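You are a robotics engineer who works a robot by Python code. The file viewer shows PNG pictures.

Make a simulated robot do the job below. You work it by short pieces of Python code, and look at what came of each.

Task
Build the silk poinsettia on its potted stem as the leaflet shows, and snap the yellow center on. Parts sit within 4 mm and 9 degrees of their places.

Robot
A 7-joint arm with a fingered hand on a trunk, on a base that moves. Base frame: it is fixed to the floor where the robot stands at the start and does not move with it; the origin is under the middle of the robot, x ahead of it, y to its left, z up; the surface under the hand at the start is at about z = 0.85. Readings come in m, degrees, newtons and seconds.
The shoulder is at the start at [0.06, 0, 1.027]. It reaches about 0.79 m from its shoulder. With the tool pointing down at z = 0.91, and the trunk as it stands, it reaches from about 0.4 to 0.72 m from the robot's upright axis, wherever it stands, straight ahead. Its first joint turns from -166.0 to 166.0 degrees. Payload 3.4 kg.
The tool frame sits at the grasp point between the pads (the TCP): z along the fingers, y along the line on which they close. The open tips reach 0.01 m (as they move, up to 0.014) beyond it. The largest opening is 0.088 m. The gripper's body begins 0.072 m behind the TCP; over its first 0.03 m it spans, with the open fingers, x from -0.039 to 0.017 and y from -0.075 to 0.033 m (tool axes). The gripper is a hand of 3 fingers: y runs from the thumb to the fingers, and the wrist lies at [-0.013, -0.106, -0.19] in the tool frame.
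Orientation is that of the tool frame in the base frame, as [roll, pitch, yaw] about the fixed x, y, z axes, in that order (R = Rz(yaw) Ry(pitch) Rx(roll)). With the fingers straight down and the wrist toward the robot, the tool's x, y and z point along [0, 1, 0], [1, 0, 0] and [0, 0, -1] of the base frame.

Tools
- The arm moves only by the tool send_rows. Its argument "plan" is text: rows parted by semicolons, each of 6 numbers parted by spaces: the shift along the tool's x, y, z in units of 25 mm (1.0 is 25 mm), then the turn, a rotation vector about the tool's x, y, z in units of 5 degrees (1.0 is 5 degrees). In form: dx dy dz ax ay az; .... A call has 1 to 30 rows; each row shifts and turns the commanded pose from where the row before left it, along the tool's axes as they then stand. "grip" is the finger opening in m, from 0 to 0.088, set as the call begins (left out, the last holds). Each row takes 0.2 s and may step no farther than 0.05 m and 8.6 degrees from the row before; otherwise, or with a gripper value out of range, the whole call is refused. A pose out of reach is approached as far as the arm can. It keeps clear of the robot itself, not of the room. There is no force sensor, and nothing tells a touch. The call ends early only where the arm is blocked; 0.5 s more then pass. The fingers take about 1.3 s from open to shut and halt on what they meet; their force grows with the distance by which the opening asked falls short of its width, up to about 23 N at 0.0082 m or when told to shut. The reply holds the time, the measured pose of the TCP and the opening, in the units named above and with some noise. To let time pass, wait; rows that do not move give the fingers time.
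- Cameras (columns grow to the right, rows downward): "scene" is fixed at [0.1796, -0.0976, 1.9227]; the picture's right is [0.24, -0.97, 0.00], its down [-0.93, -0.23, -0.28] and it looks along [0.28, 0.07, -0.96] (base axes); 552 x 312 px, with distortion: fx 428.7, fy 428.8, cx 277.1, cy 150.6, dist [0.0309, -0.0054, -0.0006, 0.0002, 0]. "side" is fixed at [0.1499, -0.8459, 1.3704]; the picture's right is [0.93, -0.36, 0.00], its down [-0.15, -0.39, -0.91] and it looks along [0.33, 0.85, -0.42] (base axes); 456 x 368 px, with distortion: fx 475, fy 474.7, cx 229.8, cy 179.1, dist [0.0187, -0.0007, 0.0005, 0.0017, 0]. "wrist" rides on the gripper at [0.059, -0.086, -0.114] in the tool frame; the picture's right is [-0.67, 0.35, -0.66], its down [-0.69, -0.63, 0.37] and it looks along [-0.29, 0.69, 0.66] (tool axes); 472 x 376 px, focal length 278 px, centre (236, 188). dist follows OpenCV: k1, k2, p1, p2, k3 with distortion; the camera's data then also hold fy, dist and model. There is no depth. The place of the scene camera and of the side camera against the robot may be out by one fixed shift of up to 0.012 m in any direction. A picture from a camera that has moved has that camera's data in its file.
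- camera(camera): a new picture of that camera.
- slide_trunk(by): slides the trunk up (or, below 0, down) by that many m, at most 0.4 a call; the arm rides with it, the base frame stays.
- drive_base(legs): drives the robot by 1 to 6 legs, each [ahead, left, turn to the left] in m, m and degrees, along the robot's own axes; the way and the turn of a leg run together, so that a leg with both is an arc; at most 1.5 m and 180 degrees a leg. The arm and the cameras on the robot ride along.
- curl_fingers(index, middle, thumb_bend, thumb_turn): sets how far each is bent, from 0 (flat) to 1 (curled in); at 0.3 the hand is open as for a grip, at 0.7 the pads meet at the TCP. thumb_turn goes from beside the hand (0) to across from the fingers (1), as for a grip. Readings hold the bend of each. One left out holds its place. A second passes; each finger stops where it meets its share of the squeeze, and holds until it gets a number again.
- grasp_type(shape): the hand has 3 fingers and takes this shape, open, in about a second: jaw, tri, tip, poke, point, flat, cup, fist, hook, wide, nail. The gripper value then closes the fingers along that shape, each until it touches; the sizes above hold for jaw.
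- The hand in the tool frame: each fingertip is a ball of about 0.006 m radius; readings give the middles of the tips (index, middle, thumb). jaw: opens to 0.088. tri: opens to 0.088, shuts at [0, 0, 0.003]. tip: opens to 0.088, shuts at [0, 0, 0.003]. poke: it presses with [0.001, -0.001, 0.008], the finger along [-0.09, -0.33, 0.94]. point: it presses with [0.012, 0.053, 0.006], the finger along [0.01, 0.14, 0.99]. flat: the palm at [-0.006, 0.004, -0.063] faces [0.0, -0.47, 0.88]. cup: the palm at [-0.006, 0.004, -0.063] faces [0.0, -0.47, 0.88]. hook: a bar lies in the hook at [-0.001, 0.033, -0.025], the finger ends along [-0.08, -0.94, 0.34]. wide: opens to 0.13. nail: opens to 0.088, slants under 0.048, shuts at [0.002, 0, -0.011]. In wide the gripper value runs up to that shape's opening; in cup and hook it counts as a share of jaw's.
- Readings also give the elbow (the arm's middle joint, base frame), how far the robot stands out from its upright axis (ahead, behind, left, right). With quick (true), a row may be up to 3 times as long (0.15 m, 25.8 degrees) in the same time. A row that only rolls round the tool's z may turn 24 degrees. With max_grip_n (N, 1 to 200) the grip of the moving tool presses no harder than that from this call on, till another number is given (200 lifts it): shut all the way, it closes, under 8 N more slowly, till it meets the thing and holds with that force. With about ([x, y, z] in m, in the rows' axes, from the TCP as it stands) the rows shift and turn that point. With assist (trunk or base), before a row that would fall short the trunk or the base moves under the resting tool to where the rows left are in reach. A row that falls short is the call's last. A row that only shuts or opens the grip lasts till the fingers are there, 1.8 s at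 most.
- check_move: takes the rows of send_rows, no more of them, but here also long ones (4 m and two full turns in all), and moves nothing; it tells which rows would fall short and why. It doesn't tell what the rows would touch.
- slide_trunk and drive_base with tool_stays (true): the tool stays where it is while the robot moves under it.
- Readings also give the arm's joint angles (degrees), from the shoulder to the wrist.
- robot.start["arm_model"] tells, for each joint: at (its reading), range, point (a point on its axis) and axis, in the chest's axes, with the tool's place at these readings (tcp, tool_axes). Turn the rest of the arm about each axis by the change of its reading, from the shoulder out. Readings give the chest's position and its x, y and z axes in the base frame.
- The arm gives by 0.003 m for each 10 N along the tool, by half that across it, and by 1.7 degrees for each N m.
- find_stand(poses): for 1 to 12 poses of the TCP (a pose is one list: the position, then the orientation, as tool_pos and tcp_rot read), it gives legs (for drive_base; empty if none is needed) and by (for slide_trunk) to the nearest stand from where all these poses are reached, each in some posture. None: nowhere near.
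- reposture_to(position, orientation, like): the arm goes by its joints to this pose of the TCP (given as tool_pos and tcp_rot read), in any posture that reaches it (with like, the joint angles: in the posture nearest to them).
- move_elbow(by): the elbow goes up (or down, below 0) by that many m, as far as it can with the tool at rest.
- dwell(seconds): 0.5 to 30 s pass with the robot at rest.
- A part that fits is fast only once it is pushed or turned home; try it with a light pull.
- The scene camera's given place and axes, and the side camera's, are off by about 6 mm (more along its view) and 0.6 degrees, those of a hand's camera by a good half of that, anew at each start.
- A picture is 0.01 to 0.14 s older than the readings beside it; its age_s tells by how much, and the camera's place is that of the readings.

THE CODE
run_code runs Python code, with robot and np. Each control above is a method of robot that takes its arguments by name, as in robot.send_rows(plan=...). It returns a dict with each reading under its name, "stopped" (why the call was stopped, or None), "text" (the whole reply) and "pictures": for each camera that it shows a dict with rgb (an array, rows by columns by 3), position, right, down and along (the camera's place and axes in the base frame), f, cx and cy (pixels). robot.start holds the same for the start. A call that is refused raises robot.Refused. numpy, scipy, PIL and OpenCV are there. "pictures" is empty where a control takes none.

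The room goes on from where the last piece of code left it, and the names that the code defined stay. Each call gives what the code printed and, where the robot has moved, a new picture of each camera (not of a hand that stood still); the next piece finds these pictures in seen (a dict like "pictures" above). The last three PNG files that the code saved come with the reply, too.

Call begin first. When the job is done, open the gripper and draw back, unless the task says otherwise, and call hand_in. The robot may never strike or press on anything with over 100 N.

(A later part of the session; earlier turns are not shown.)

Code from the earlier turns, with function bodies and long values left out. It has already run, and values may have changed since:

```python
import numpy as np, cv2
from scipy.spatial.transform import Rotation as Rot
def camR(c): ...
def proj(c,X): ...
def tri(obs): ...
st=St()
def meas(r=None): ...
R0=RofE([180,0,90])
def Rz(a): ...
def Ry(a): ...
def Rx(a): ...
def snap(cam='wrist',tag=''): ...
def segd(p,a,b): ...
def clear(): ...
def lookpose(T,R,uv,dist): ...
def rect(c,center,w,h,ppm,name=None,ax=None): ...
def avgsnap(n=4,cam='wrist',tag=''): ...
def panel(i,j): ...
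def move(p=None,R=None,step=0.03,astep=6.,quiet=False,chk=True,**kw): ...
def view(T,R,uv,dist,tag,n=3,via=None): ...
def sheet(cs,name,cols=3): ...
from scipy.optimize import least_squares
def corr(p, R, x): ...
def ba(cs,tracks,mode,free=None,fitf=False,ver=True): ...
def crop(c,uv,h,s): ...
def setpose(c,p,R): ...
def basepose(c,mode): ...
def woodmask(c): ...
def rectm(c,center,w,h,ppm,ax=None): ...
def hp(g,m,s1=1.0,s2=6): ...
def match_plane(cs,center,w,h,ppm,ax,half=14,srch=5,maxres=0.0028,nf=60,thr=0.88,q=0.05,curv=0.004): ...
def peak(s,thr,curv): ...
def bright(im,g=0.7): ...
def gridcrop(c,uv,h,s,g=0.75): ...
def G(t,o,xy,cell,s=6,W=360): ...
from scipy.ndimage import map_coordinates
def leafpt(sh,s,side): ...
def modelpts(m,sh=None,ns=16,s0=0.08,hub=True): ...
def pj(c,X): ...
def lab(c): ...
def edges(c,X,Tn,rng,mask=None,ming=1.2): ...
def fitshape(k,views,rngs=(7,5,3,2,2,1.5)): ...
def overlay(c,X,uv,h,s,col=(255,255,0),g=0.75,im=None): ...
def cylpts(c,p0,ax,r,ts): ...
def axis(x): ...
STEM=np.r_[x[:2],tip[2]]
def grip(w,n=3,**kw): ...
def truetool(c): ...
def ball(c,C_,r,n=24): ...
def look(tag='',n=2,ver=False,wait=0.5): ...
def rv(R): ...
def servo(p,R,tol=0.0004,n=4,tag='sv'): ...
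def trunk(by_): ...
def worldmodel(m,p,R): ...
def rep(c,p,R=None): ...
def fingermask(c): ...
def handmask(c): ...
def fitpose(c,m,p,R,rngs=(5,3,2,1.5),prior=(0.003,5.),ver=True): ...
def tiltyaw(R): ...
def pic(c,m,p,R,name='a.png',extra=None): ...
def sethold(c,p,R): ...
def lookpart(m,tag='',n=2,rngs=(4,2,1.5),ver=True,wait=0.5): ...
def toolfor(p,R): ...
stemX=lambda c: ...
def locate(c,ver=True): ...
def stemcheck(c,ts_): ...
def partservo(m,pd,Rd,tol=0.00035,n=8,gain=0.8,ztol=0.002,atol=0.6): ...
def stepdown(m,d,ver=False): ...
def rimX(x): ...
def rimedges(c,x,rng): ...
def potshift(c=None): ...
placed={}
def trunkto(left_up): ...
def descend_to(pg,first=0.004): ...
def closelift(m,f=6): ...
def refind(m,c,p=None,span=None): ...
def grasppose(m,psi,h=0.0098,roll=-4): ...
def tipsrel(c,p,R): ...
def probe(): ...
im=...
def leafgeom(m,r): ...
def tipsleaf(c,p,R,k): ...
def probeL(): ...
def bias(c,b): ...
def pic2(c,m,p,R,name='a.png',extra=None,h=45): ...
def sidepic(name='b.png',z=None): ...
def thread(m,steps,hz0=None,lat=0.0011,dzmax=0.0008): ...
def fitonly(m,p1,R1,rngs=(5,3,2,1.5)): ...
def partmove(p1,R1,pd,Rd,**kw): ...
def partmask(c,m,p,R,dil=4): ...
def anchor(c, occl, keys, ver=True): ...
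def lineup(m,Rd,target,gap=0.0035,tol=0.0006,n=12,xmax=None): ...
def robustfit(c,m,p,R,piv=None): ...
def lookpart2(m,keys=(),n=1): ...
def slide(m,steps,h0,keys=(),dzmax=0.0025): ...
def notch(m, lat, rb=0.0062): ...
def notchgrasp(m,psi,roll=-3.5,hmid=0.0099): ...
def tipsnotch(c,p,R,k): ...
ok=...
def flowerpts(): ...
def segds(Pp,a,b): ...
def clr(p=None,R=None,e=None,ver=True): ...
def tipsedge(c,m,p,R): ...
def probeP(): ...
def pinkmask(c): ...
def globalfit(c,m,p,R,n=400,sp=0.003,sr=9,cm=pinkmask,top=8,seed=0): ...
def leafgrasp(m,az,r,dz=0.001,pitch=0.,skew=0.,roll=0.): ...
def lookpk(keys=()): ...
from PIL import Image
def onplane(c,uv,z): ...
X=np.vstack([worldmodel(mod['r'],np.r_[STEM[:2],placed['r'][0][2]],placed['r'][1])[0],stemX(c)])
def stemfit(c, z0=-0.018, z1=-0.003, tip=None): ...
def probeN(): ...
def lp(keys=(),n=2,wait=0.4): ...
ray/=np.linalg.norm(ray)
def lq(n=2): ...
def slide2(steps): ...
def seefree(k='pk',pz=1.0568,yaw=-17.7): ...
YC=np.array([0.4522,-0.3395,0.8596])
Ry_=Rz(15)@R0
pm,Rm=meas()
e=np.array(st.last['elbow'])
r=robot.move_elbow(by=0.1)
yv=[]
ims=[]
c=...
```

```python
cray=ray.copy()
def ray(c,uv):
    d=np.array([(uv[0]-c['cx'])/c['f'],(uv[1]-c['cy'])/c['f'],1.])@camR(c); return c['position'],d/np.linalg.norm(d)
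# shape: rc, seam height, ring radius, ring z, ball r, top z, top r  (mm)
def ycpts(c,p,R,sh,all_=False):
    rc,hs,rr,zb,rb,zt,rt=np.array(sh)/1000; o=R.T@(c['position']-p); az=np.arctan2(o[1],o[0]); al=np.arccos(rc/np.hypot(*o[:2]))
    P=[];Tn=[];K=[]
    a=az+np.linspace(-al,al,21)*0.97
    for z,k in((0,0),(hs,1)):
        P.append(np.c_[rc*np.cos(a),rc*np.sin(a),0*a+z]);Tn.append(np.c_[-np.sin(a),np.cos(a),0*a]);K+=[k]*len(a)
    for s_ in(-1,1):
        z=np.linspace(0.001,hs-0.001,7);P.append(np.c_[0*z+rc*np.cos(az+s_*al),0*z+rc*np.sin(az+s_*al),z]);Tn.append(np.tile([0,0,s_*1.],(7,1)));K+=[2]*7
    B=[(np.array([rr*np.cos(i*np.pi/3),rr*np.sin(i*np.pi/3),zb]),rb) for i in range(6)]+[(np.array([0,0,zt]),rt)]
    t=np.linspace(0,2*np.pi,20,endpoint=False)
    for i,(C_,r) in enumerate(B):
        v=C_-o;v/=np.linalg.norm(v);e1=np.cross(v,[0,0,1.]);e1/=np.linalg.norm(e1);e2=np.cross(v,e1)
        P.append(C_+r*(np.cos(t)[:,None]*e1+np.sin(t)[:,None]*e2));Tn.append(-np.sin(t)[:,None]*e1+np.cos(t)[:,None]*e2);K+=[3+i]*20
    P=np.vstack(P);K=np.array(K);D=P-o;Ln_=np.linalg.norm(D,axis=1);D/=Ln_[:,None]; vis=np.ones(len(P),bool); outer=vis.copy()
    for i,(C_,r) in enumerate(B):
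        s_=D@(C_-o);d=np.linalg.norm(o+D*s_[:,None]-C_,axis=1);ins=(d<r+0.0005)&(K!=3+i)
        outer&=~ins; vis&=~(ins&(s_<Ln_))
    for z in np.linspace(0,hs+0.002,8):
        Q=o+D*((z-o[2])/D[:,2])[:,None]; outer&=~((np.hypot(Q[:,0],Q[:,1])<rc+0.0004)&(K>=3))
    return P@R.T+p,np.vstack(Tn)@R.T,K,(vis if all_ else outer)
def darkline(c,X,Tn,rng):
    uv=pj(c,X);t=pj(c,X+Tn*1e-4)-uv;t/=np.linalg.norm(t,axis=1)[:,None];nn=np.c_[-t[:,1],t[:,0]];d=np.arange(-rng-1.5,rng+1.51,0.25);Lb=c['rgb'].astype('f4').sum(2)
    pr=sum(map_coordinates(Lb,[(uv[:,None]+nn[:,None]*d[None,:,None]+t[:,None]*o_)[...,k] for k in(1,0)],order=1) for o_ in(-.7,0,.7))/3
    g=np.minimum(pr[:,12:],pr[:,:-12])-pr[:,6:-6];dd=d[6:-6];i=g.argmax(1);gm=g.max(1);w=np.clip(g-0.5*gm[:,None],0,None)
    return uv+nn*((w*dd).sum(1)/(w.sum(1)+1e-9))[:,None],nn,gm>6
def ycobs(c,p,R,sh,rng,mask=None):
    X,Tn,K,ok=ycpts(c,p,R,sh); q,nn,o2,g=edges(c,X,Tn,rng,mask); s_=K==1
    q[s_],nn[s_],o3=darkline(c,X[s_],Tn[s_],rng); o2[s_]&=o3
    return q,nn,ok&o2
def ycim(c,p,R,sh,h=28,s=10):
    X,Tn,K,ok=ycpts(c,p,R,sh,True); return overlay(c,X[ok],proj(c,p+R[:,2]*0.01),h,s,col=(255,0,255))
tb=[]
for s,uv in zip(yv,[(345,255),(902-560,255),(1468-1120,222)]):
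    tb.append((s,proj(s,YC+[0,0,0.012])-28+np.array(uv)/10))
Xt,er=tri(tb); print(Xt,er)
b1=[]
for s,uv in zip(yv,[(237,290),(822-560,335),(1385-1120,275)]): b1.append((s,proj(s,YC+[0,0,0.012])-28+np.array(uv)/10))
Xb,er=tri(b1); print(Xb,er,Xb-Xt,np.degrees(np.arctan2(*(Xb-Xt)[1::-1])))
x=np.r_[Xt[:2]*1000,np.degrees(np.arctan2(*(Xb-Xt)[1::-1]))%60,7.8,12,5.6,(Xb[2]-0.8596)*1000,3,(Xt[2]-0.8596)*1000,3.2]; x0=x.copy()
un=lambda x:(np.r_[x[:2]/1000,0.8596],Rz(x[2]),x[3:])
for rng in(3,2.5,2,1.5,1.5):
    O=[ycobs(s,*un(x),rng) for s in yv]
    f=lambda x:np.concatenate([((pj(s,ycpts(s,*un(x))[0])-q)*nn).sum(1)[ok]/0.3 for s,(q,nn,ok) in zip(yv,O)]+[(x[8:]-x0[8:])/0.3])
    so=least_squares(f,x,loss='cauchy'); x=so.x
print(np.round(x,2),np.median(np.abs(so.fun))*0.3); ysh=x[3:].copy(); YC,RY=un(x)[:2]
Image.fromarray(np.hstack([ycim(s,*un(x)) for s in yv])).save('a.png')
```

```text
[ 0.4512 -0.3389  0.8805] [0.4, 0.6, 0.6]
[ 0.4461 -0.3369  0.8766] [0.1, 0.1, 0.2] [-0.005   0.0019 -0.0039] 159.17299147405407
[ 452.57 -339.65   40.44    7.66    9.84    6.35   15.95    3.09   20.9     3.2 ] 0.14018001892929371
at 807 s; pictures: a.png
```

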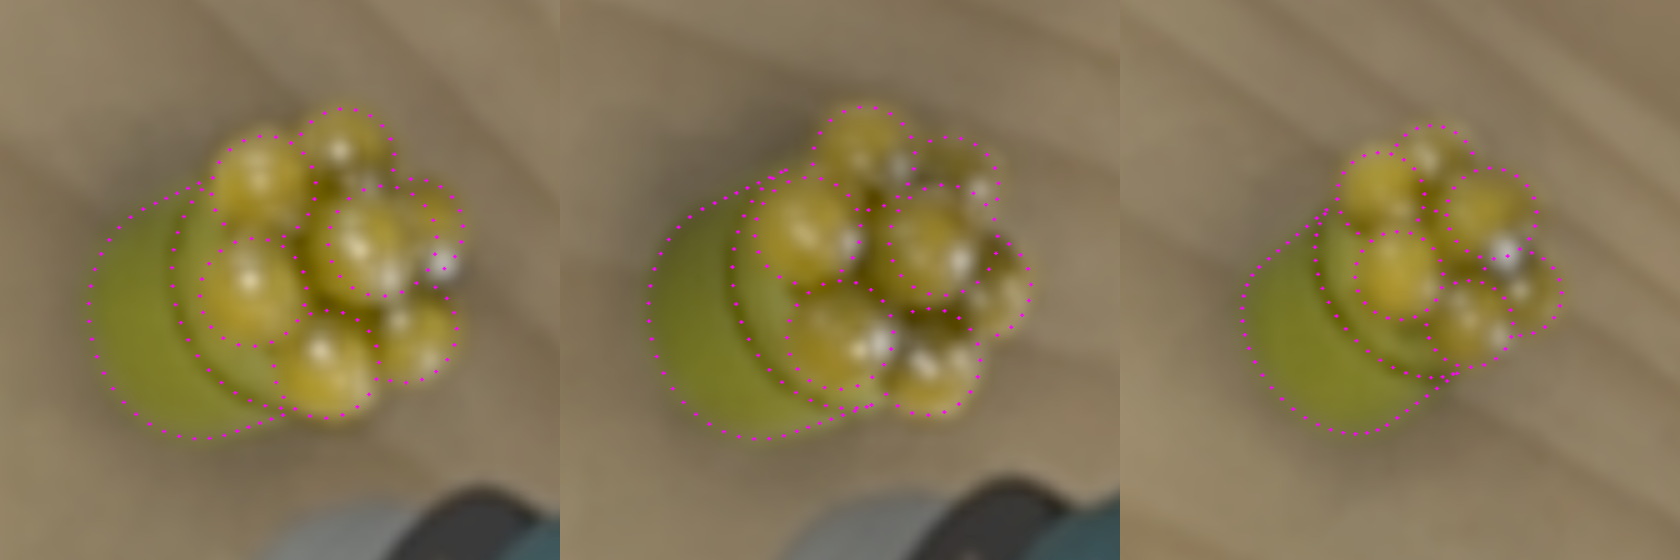

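```python
ysh[5]=19.8
def ycfit(c,p,R,rngs=(4,3,2,1.5),prior=(3.,5.),free=None,extra=None,mask='hand'):
    mk=handmask(c) if mask=='hand' else mask; x=np.zeros(6); piv=np.array([0,0,0.008])
    def pose(x):
        R2=Rot.from_rotvec(np.radians(x[3:])).as_matrix()@R; return p+x[:3]/1000+R@piv-R2@piv,R2
    pr=np.array([prior[0]]*3+[prior[1]]*3) if len(prior)==2 else np.array(prior,float)
    for rng in rngs:
        q,nn,ok=ycobs(c,*pose(x),ysh,rng,mk)
        f=lambda x:np.r_[((pj(c,ycpts(c,*pose(x),ysh)[0])-q)*nn).sum(1)[ok]/0.3,x/pr,([] if extra is None else extra(*pose(x)))]
        so=least_squares(f,x,loss='cauchy',f_scale=max(1,rng/1.5)); x=so.x
    ycfit.info=(ok.sum(),round(np.median(np.abs(so.fun[:ok.sum()]))*0.3,2),np.round(np.sqrt(np.diag(np.linalg.inv(so.jac.T@so.jac))),2))
    return pose(x)
ONB=(3,3,0.01,0.01,0.01,5)
Rg=Rz(5)@R0
move(st.p+(YC+[0,0,0.045]-c['Tp']),Rg,quiet=True)
for w in(0.022,0.014): grip(w,4)
grip(0.036,4)
pg=YC-Rg@np.array([-0.0003,0.001,0])+[0,0,0.0075+0.003]
c=servo(pg+[0,0,0.025],Rg,tol=0.0005,n=3); p1,R1=ycfit(c,YC,RY,prior=ONB); print(p1-YC,tiltyaw(R1),ycfit.info)
Image.fromarray(ycim(c,p1,R1,50,7)).save('a.png'); print(st.last['trunk travel left (down, up)'],st.last['elbow'])
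```

```text
grip 0.022 -> 0.0221 [0.6, 0.61, 0.6, 1.0] [[0.0066, 0.017, 0.0031], [-0.0076, 0.0159, 0.0032], [0.0003, -0.0178, 0.0019]] None
grip 0.014 -> 0.0123 [0.63, 0.64, 0.64, 1.0] [[0.0076, 0.0125, 0.0037], [-0.0069, 0.0127, 0.0043], [0.0, -0.0142, 0.0031]] None
grip 0.036 -> 0.0327 [0.54, 0.54, 0.55, 1.0] [[0.0071, 0.0229, 0.0042], [-0.0068, 0.0245, 0.0034], [-0.0004, -0.0234, 0.0025]] None
 servo err mm [ 2.42 -1.33 -7.35] deg [-0.31  0.29  0.48]
 servo err mm [-0.28 -0.08 -0.78] deg [-0.32  0.31 -0.02]
 servo err mm [ 0.37  1.29 -0.35] deg [ 0.3  -0.04 -0.02]
 servo err mm [-0.36 -0.7   0.09] deg [ 0.28 -0.02 -0.02]
[-0.      0.0001  0.    ] (array([-0., -0.]), 39.04) (np.int64(69), np.float64(0.11), array([0.04, 0.05, 0.01, 0.01, 0.01, 0.75]))
Traceback (most recent call last):
  File "code121", line 20, in <module>
    Image.fromarray(ycim(c,p1,R1,50,7)).save('a.png'); print(st.last['trunk travel left (down, up)'],st.last['elbow'])
                    ~~~~^^^^^^^^^^^^^^
  File "code120", line 35, in ycim
    X,Tn,K,ok=ycpts(c,p,R,sh,True); return overlay(c,X[ok],proj(c,p+R[:,2]*0.01),h,s,col=(255,0,255))
              ~~~~~^^^^^^^^^^^^^^^
  File "code120", line 6, in ycpts
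    rc,hs,rr,zb,rb,zt,rt=np.array(sh)/1000; o=R.T@(c['position']-p); az=np.arctan2(o[1],o[0]); al=np.arccos(rc/np.hypot(*o[:2]))
    ^^^^^^^^^^^^^^^^^^^^
TypeError: cannot unpack non-iterable numpy.float64 object
at 817 s; pictures: scene, wrist, side
```

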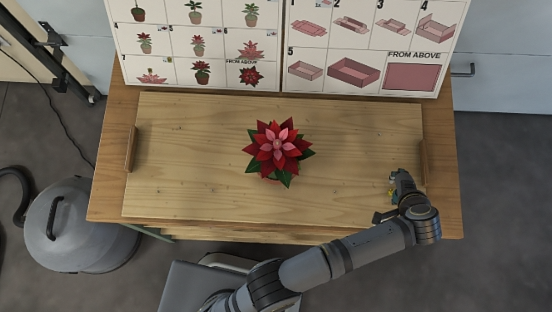

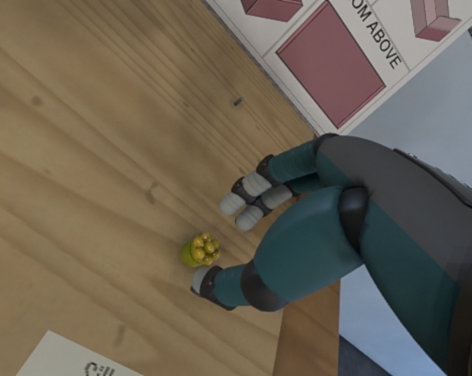

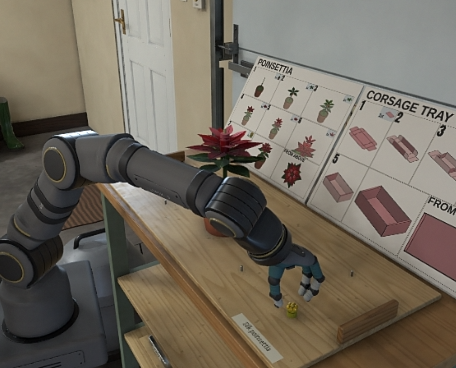

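```python
def ycpic(c,p,R,name='a.png',extra=None):
    X,Tn,K,ok=ycpts(c,p,R,ysh,True); X=X[ok] if extra is None else np.vstack([X[ok],extra]); uv=proj(c,p+R[:,2]*0.008)
    Image.fromarray(np.hstack([bright(crop(c,np.round(uv),70,5)),overlay(c,X,uv,35,10,col=(255,0,255))])).save(name)
def tipsyc(c,p,R):
    t=((c['Tp']+c['tips']@c['TR'].T)-p)@R; print('    tips rho,az,z',[(round(np.hypot(*v[:2])*1000,1),round(np.degrees(np.arctan2(v[1],v[0]))),round(v[2]*1000,1)) for v in t],'grip',st.last['grip_width'])
Rg=Rz(5)@R0@Rx(-2); pg=YC+[0,0,0.0078]-Rg@np.array([0.0002,0.001,0.0035])
c=servo(pg+[0,0,0.024],Rg,tol=0.0006,n=2)
trunk(-0.016); c=look(); p1,R1=ycfit(c,YC,RY,prior=ONB); print('TCP err',np.round((c['Tp']-pg-(p1-YC))*1000,2),tiltyaw(R1)); tipsyc(c,p1,R1)
trunk(-(c['Tp'][2]-pg[2])); c=look(n=4); p1,R1=ycfit(c,YC,RY,prior=ONB); print('TCP err',np.round((c['Tp']-pg-(p1-YC))*1000,2),tiltyaw(R1),ycfit.info); tipsyc(c,p1,R1)
ycpic(c,p1,R1); print(st.last['trunk travel left (down, up)'],st.last['elbow'])
```

```text
servo err mm [-0.44 -1.19 -0.13] deg [ 0.45 -2.02 -0.02]
 servo err mm [0.89 1.02 0.34] deg [-0.04 -0.1  -0.02]
 servo err mm [-0.5  -0.41 -0.47] deg [-0.01 -0.12 -0.02]
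TCP err [0.76 0.36 8.61] (array([0., 0.]), 40.24)
    tips rho,az,z [(np.float64(23.8), -18, np.float64(16.4)), (np.float64(25.2), -51, np.float64(17.3)), (np.float64(23.6), 146, np.float64(16.6))] grip 0.0327
TCP err [ 0.35  0.37 -0.02] (array([0., 0.]), 40.99) (np.int64(65), np.float64(0.13), array([0.05, 0.04, 0.01, 0.01, 0.01, 1.05]))
    tips rho,az,z [(np.float64(23.4), -18, np.float64(7.8)), (np.float64(24.8), -52, np.float64(8.6)), (np.float64(24.0), 145, np.float64(8.0))] grip 0.0327
[-0.311, 0.279] [0.1693, -0.1045, 1.056]
at 822 s; pictures: scene, wrist, side, a.png
```

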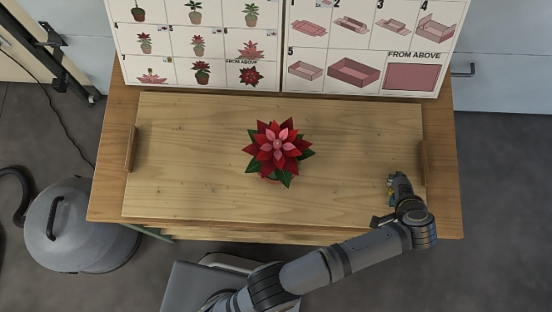

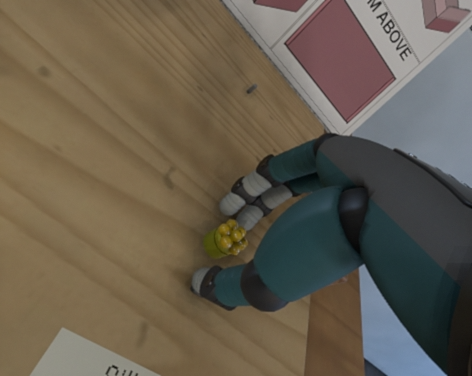

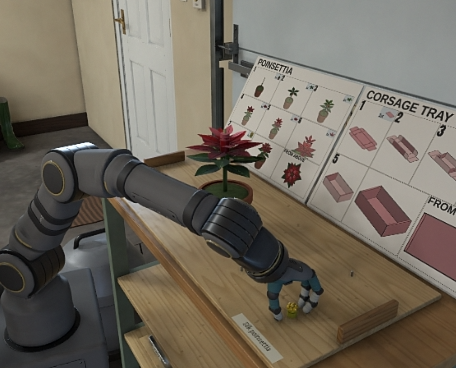

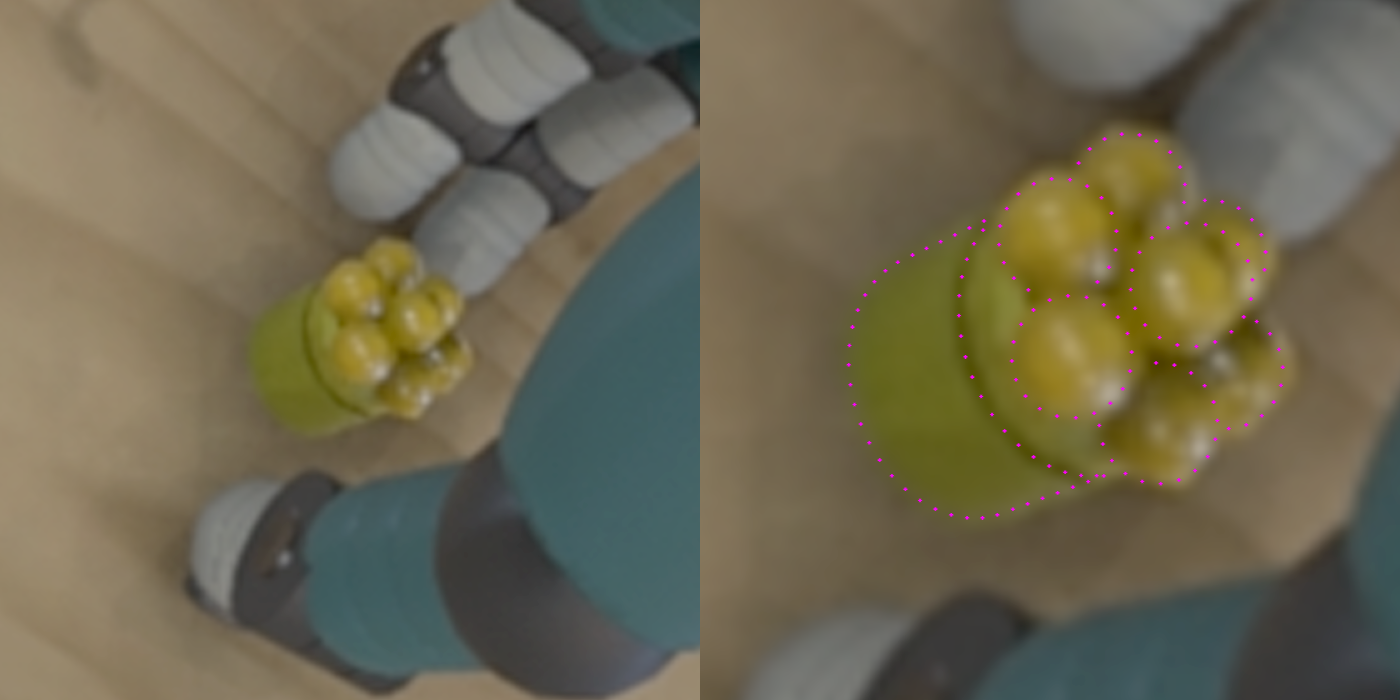

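```python
YC,RY=p1.copy(),Rz(40.4)
trunk(-0.001); grip(0.022,4,max_grip_n=7); c=look(); p1,R1=ycfit(c,YC,RY,prior=ONB); print(np.round((p1-YC)*1000,2),tiltyaw(R1)); tipsyc(c,p1,R1)
grip(0.0,5,max_grip_n=7); c=look(n=4); p1,R1=ycfit(c,YC,RY,prior=(3,3,0.2,3,3,5)); print(np.round((p1-YC)*1000,2),tiltyaw(R1),ycfit.info); tipsyc(c,p1,R1); sethold(c,p1,R1); ycpic(c,p1,R1)
```

```text
grip 0.022 -> 0.0228 [0.6, 0.6, 0.59, 1.0] [[0.0067, 0.017, 0.0041], [-0.007, 0.0174, 0.0028], [0.0001, -0.018, 0.0017]] None
[ 0.01  0.16 -0.  ] (array([-0.,  0.]), 40.4)
    tips rho,az,z [(np.float64(17.7), -13, np.float64(6.9)), (np.float64(18.2), -58, np.float64(8.2)), (np.float64(18.6), 144, np.float64(8.2))] grip 0.0228
grip 0.0 -> 0.009 [0.66, 0.67, 0.64, 1.0] [[0.0085, 0.0101, 0.0031], [-0.007, 0.0085, 0.004], [-0.0001, -0.0116, 0.0022]] None
[-1.85  1.35  0.01] (array([ 1.93, -0.57]), 40.41) (np.int64(17), np.float64(0.08), array([0.25, 0.14, 0.2 , 1.19, 1.83, 5.  ]))
    tips rho,az,z [(np.float64(12.4), -10, np.float64(7.0)), (np.float64(13.0), -82, np.float64(7.8)), (np.float64(10.8), 152, np.float64(7.5))] grip 0.0091
  in hand mm [ 1.37 -1.39 10.34] axis [-0.69  3.77] | world [ 0.4508 -0.3382  0.8596] (array([ 1.93, -0.57]), 40.41)
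at 827 s; pictures: scene, wrist, side, a.png
```

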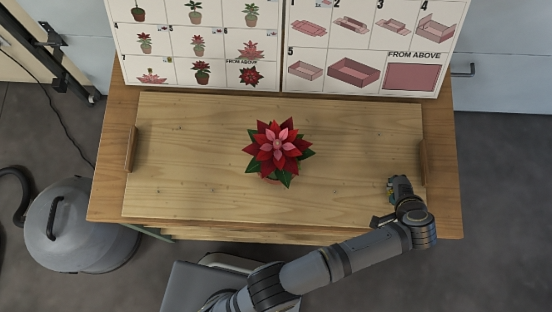

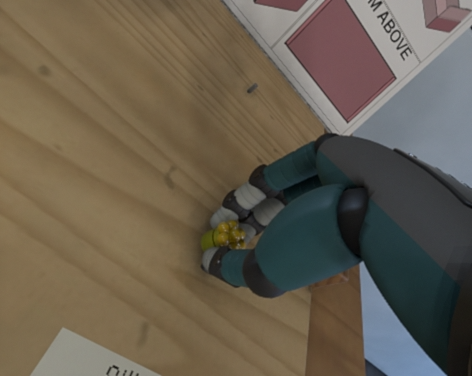

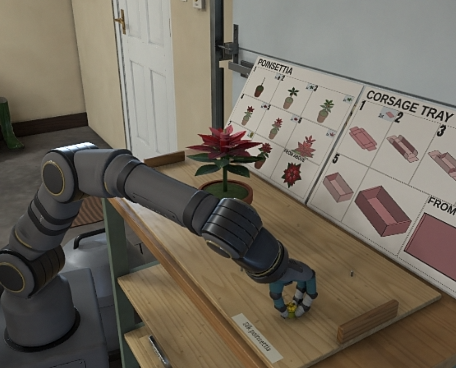

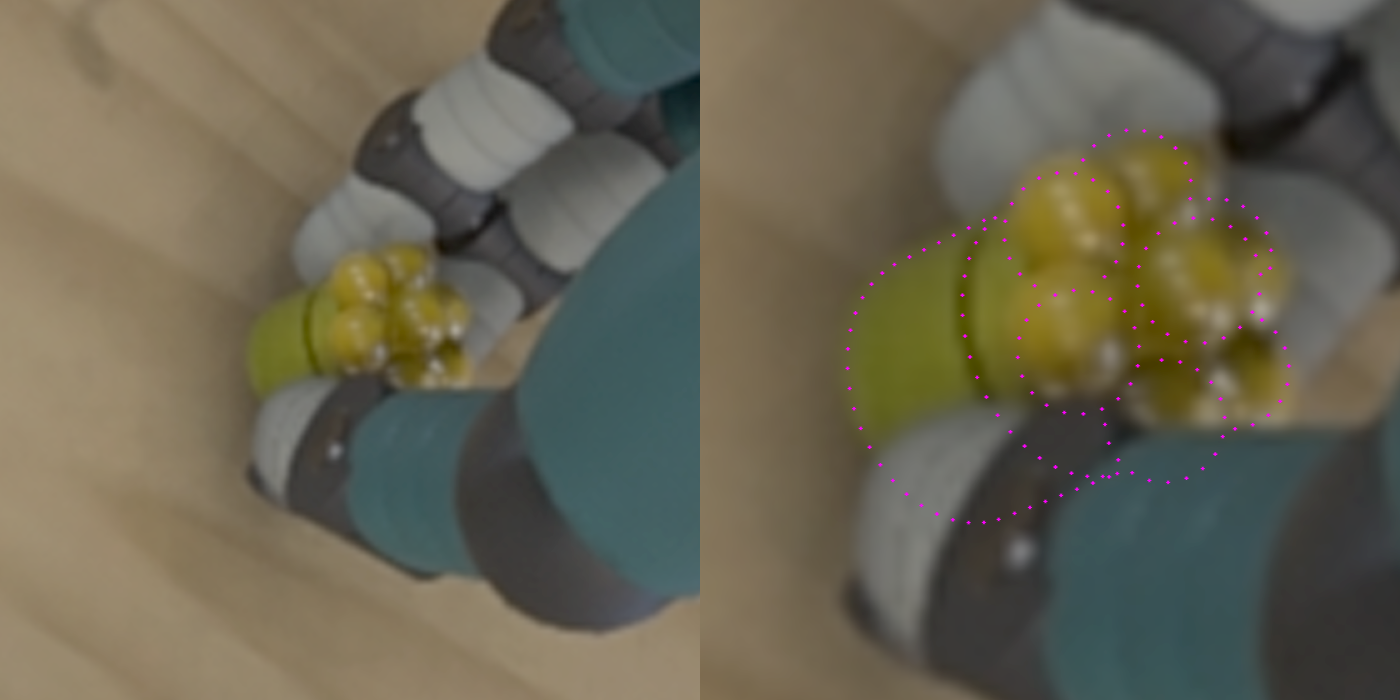

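```python
def thumbmask(c,dil=2):
    mk=np.zeros(c['rgb'].shape[:2],'u1'); L_=cv2.cvtColor(cv2.GaussianBlur(c['rgb'],(0,0),0.6),cv2.COLOR_RGB2LAB).astype(int)
    g=(L_[...,2]<136).astype('u1'); g[:240]=0; g[240:247,:228]=0; g[240:245,228:252]=0; g[:,:199]=0; g[275:]=0
    n_,lb=cv2.connectedComponents(g); g=(lb==lb[262,232]).astype('u1')
    return cv2.dilate(g,cv2.getStructuringElement(cv2.MORPH_ELLIPSE,(2*dil+1,2*dil+1)))==0
c=look(n=8,wait=0); tm=thumbmask(c)
res_=[]
for yw in (15,22,29,36,43,50):
    p2,R2=ycfit(c,p1,Rz(yw),rngs=(3,2,1.5,1.5),prior=(3,3,0.3,4,4,10),mask=tm); res_.append((p2,R2)); print(yw,np.round((p2-YC)*1000,2),tiltyaw(R2),ycfit.info)
uv=np.array([228,236]); im=bright(crop(c,uv,32,14)); mm_=crop({'rgb':(tm*255).astype('u1')},uv,32,14); im2=im.copy(); im2[mm_<128]//=2
X,Tn,K,ok=ycpts(c,*res_[2],ysh,True)
Image.fromarray(np.hstack([im,overlay(c,X[ok],uv,32,14,col=(255,0,255),im=im2)])).save('a.png')
```

```text
Traceback (most recent call last):
  File "code124", line 9, in <module>
    p2,R2=ycfit(c,p1,Rz(yw),rngs=(3,2,1.5,1.5),prior=(3,3,0.3,4,4,10),mask=tm); res_.append((p2,R2)); print(yw,np.round((p2-YC)*1000,2),tiltyaw(R2),ycfit.info)
          ~~~~~^^^^^^^^^^^^^^^^^^^^^^^^^^^^^^^^^^^^^^^^^^^^^^^^^^^^^^^^^^^^^^^
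  File "code121", line 3, in ycfit
    mk=handmask(c) if mask=='hand' else mask; x=np.zeros(6); piv=np.array([0,0,0.008])
                      ^^^^^^^^^^^^
ValueError: The truth value of an array with more than one element is ambiguous. Use a.any() or a.all()
at 827 s; pictures: none, as the robot has not moved
```

```python
def ycfit(c,p,R,rngs=(4,3,2,1.5),prior=(3.,5.),extra=None,mask=None):
    mk=handmask(c) if mask is None else mask; x=np.zeros(6); piv=np.array([0,0,0.008])
    def pose(x):
        R2=Rot.from_rotvec(np.radians(x[3:])).as_matrix()@R; return p+x[:3]/1000+R@piv-R2@piv,R2
    pr=np.array([prior[0]]*3+[prior[1]]*3) if len(prior)==2 else np.array(prior,float)
    for rng in rngs:
        q,nn,ok=ycobs(c,*pose(x),ysh,rng,mk)
        f=lambda x:np.r_[((pj(c,ycpts(c,*pose(x),ysh)[0])-q)*nn).sum(1)[ok]/0.3,x/pr,([] if extra is None else extra(*pose(x)))]
        so=least_squares(f,x,loss='cauchy',f_scale=max(1,rng/1.5)); x=so.x
    ycfit.info=(int(ok.sum()),round(float(np.median(np.abs(so.fun[:ok.sum()]))*0.3),2),np.round(np.sqrt(np.diag(np.linalg.inv(so.jac.T@so.jac))),2))
    return pose(x)
res_=[]
for yw in (15,22,29,36,43,50):
    p2,R2=ycfit(c,p1,Rz(yw),rngs=(3,2,1.5,1.5),prior=(3,3,0.3,4,4,10),mask=tm); res_.append((p2,R2)); print(yw,np.round((p2-YC)*1000,2),tiltyaw(R2),ycfit.info)
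uv=np.array([228,236]); im=bright(crop(c,uv,32,14)); mm_=crop({'rgb':(tm*255).astype('u1')},uv,32,14); im2=im.copy(); im2[mm_<128]//=2
X,Tn,K,ok=ycpts(c,*res_[2],ysh,True)
Image.fromarray(np.hstack([im,overlay(c,X[ok],uv,32,14,col=(255,0,255),im=im2)])).save('a.png')
```

```text
15 [-2.77  1.76  1.17] (array([ 1.61, -0.85]), 29.66) (53, 0.14, array([0.46, 0.2 , 0.54, 0.44, 0.78, 0.94]))
22 [-2.77  1.76  1.17] (array([ 1.61, -0.85]), 29.65) (53, 0.14, array([0.46, 0.2 , 0.54, 0.42, 0.79, 0.94]))
29 [-2.83  1.79  1.25] (array([ 1.59, -0.83]), 29.84) (54, 0.14, array([0.43, 0.19, 0.51, 0.4 , 0.79, 0.82]))
36 [-2.85  1.8   1.27] (array([ 1.58, -0.83]), 29.9) (54, 0.14, array([0.43, 0.19, 0.5 , 0.39, 0.79, 0.81]))
43 [-2.85  1.8   1.28] (array([ 1.58, -0.83]), 29.9) (54, 0.14, array([0.43, 0.19, 0.5 , 0.39, 0.8 , 0.81]))
50 [-2.87  1.79  1.27] (array([ 1.66, -0.78]), 30.21) (54, 0.12, array([0.42, 0.18, 0.49, 0.38, 0.81, 0.81]))
at 827 s; pictures: a.png
```

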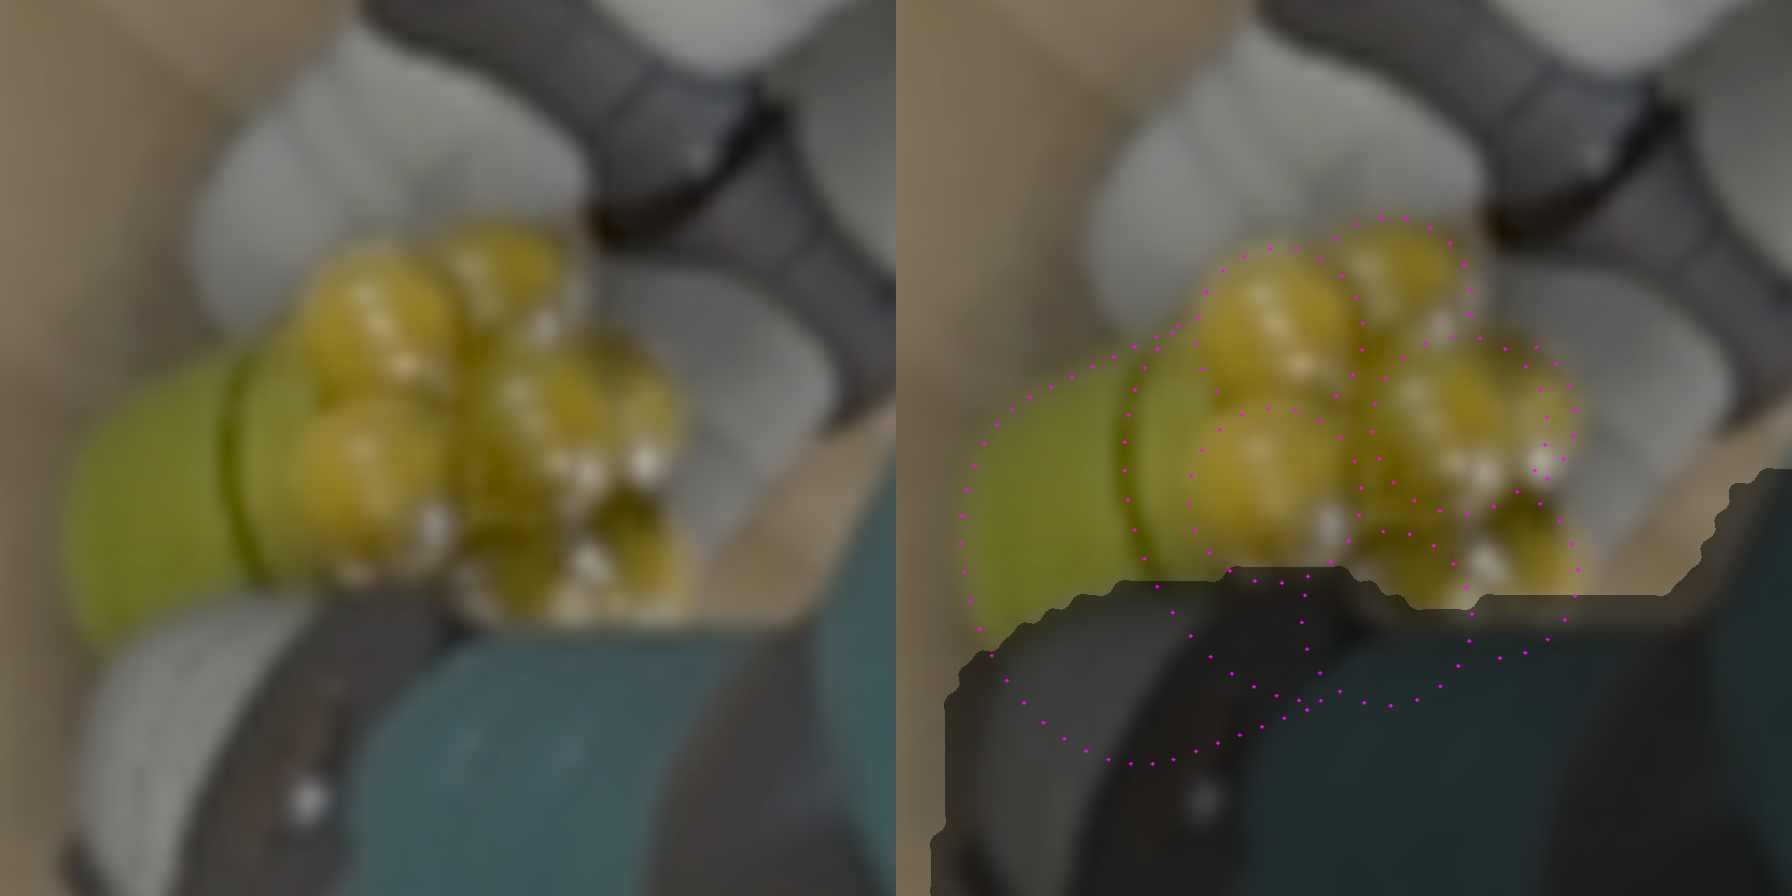

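```python
p1,R1=ycfit(c,p1,Rz(30),rngs=(3,2,1.5,1.5),prior=(3,3,0.01,4,4,10),mask=tm)
p1[2]=0.8596+0.0001; p1,R1=ycfit(c,p1,R1,rngs=(1.5,1.5),prior=(3,3,0.01,4,4,10),mask=tm); print(ycfit.info); sethold(c,p1,R1); tipsyc(c,p1,R1)
RNG=np.linalg.norm(p1+R1[:,2]*0.008-c['position']); tips0=c['tips'].copy(); print(RNG)
def ly(keys=(),n=3,wait=0.5):
    c=look('yc',n=n,wait=wait); tm=thumbmask(c); p=c['Tp']+c['TR']@st.hp; R=c['TR']@st.hR
    dr_=((c['tips']-tips0).T@np.array([.25,.25,.5]))@cray*0.6
    ex=lambda p,R:[(np.linalg.norm(p+R[:,2]*0.008-c['position'])-RNG-dr_)/0.00001]
    p,R=ycfit(c,p,R,rngs=(4,2.5,1.5,1.5),prior=(3,4),extra=ex,mask=tm)
    st.hp=c['TR'].T@(p-c['Tp']); st.hR=c['TR'].T@R; a_=np.zeros(3)
    if keys:
        oc=np.zeros(tm.shape,'u1'); cv2.fillConvexPoly(oc,cv2.convexHull(pj(c,ycpts(c,p,R,ysh)[0]).astype('i4')),1); oc=cv2.dilate(oc,np.ones((7,7),'u1'))*255
        a_=anchor(c,oc,keys,ver=False)
    print('t',st.last['time_s'],'vs tip',np.round((p-STEM-a_)*1000,2),'anchor',np.round(a_[:2]*1000,2),tiltyaw(R),'| in hand',np.round(st.hp*1000,2),np.round(np.degrees(st.hR[:2,2]),1),'grip',st.last['grip_width'],'dr %.2f'%(dr_*1000),ycfit.info[:2]); return c,p,R,a_
trunk(0.007); c,p1,R1,_=ly(); trunk(0.012); c,p1,R1,_=ly(); ycpic(c,p1,R1)
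```

```text
(54, 0.14, array([0.08, 0.05, 0.01, 0.41, 0.83, 0.92]))
  in hand mm [ 1.42 -1.43 10.24] axis [-1.09  3.56] | world [ 0.4507 -0.3382  0.8597] (array([ 1.77, -0.98]), 29.17)
    tips rho,az,z [(np.float64(12.5), 1, np.float64(6.9)), (np.float64(13.1), -71, np.float64(7.7)), (np.float64(10.7), 163, np.float64(7.4))] grip 0.0091
0.15404338813820062
t 828.4 vs tip [   1.3  -292.72 -212.35] anchor [0. 0.] (array([ 2.61, -2.4 ]), 30.22) | in hand [ 1.62 -1.37  9.97] [-2.6  4.3] grip 0.0099 dr -0.10 (55, 0.12)
t 829.7 vs tip [   1.85 -292.65 -200.38] anchor [0. 0.] (array([ 2.26, -2.17]), 30.67) | in hand [ 1.54 -1.29  9.94] [-2.3  3.9] grip 0.0099 dr -0.10 (54, 0.12)
at 830 s; pictures: scene, wrist, side, a.png
```

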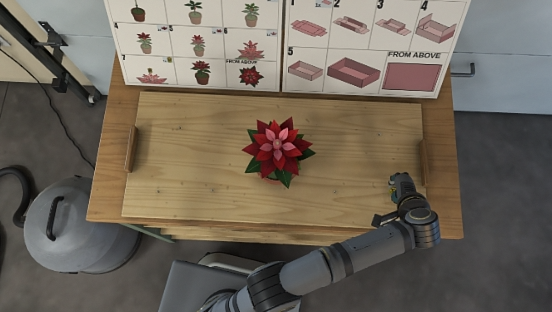

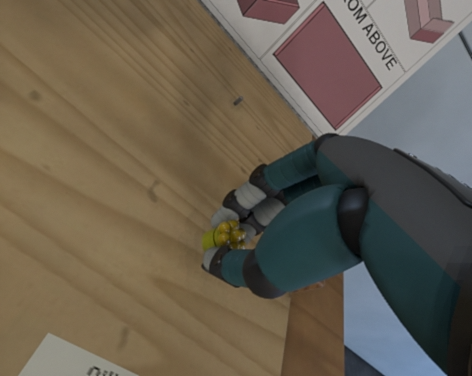

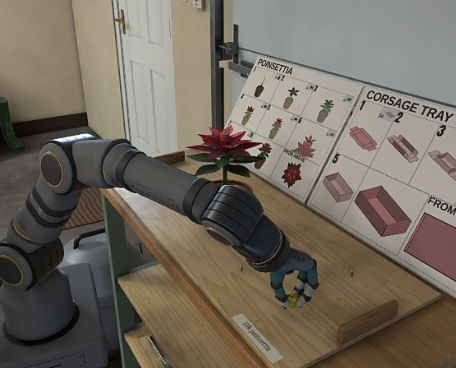

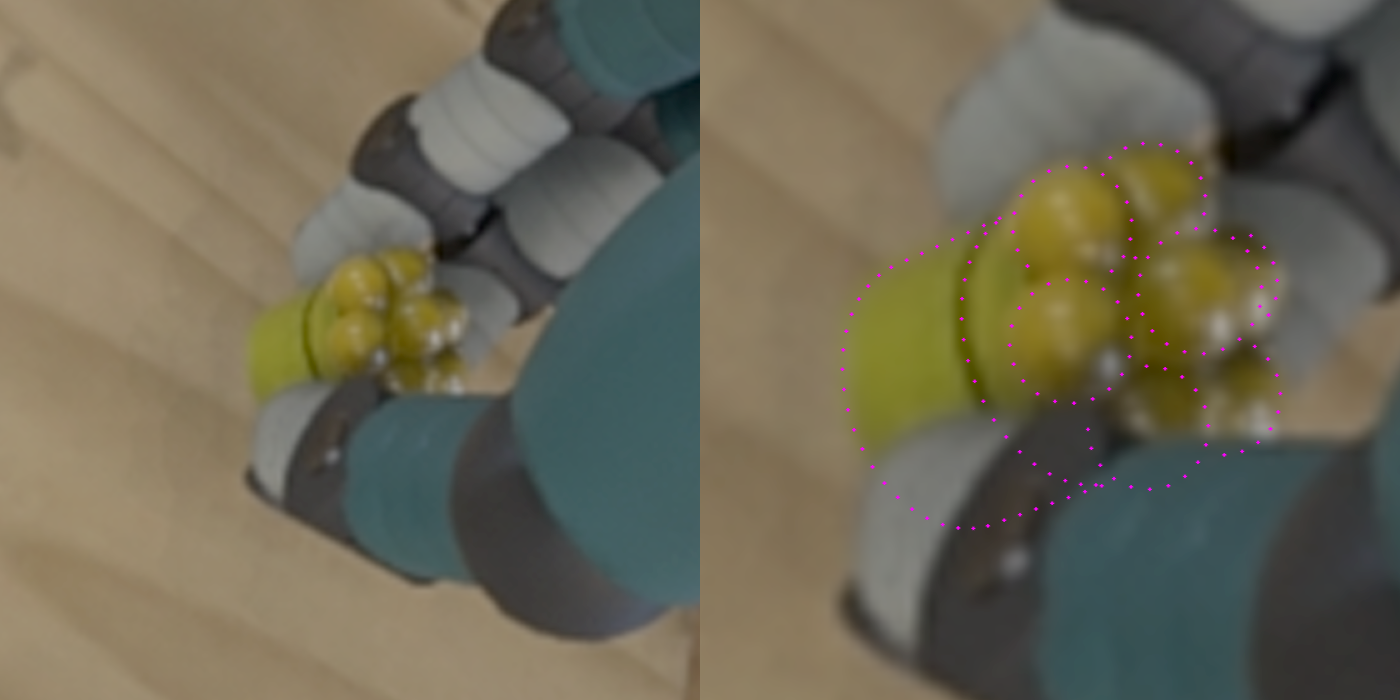

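```python
RdY=Rz(41.0)
partmove(p1,R1,p1+[0,0,0.003],RdY,step=0.01,astep=2.5,quiet=True); c,p1,R1,_=ly()
trunk(STEM[2]+0.024-p1[2]); c,p1,R1,_=ly(); print(st.last['trunk travel left (down, up)'])
partmove(p1,R1,STEM+[0,0,0.024],RdY,step=0.014,astep=2.5); clr()
K4=['pk','r','dr','dg']
c,p1,R1,a_=ly(K4); ycpic(c,p1,R1,extra=stemX(c)+a_)
```

```text
t 831.7 vs tip [   2.77 -292.78 -196.88] anchor [0. 0.] (array([-0.8 , -0.65]), 40.85) | in hand [ 1.49 -1.32 10.01] [-2.5  3.1] grip 0.0093 dr -0.10 (55, 0.1)
t 835.5 vs tip [   2.33 -292.56   23.49] anchor [0. 0.] (array([ 1.74, -1.7 ]), 42.13) | in hand [ 1.93 -1.46 10.03] [-4.2  5.2] grip 0.0098 dr -0.06 (49, 0.14)
[-0.55, 0.04]
err mm [ 6.9  1.3 -0.8] deg [ 0.32  0.01 -0.12] pos [0.4527, -0.0462, 1.1162] rot [175.2, 4.2, 104.4] grip 0.0093 stopped None q [20.6, -12.8, 4.5, 116.3, 27.9, 40.9, -47.4]
  clearance {'fore': 0.191, 'wrist': 0.181, 'base': 0.111, 'palm': 0.08, 'thumb': 0.035, 'cam': 0.13} elbow [0.0365 0.0107 1.3359]
t 841.4 vs tip [ 2.37  0.86 26.67] anchor [0.31 0.02] (array([-0.34, -1.59]), 42.99) | in hand [ 2.18 -1.33  9.94] [-5.6  4.1] grip 0.0093 dr -0.15 (51, 0.12)
at 841 s; pictures: scene, wrist, side, a.png
```

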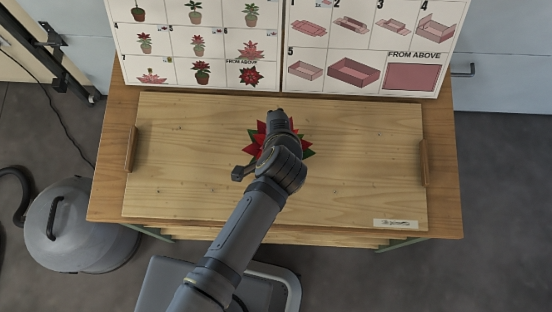

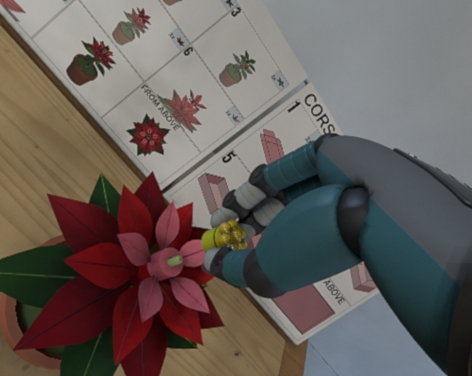

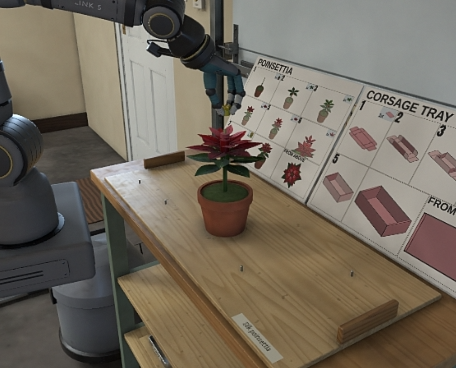

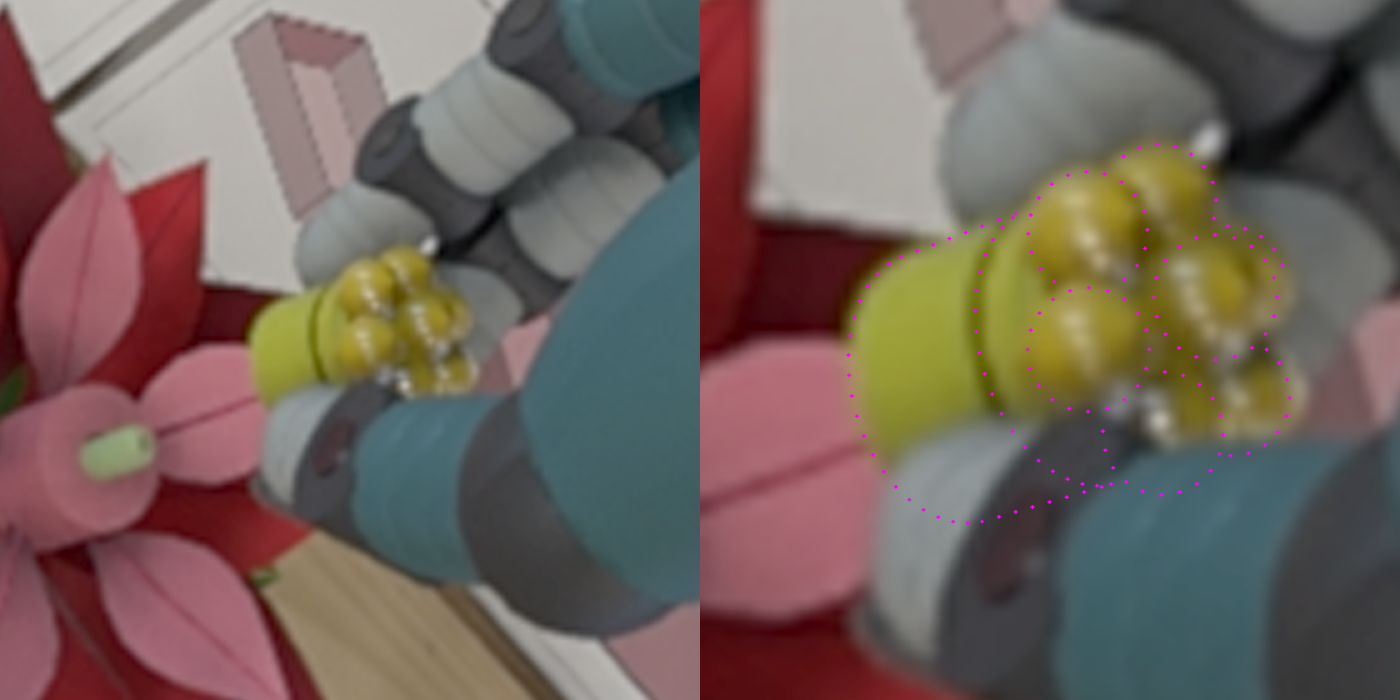

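```python
RdY2=Rot.from_rotvec(np.radians([-1.2,-0.3,0])).as_matrix()@Rz(40.3); print(tiltyaw(RdY2))
partmove(p1,R1,STEM+a_+[0,0,0.020],RdY2,step=0.01,astep=2.5,quiet=True); c,p1,R1,a_=ly(K4,n=2)
trunk(-(p1[2]-STEM[2]-0.003))
for i in range(5):
    c,p1,R1,a_=ly(K4,n=2); e=STEM+a_-p1; e[2]=0
    if np.linalg.norm(e)<0.0005: break
    move(st.p+0.8*e,quiet=True)
ycpic(c,p1,R1,extra=stemX(c)+a_)
```

```text
(array([-0.3,  1.2]), 40.29)
t 842.9 vs tip [-0.56 -0.47 19.14] anchor [ 0.16 -0.09] (array([-2.36,  2.2 ]), 37.88) | in hand [ 2.23 -1.08 10.03] [-4.4  2.7] grip 0.0082 dr -0.15 (51, 0.11)
t 844.3 vs tip [-0.49 -0.01  2.79] anchor [-0.11 -0.06] (array([-1.92,  1.49]), 38.82) | in hand [ 2.43 -1.14 10.08] [-5.1  3. ] grip 0.0082 dr -0.15 (51, 0.12)
at 844 s; pictures: scene, wrist, side, a.png
```

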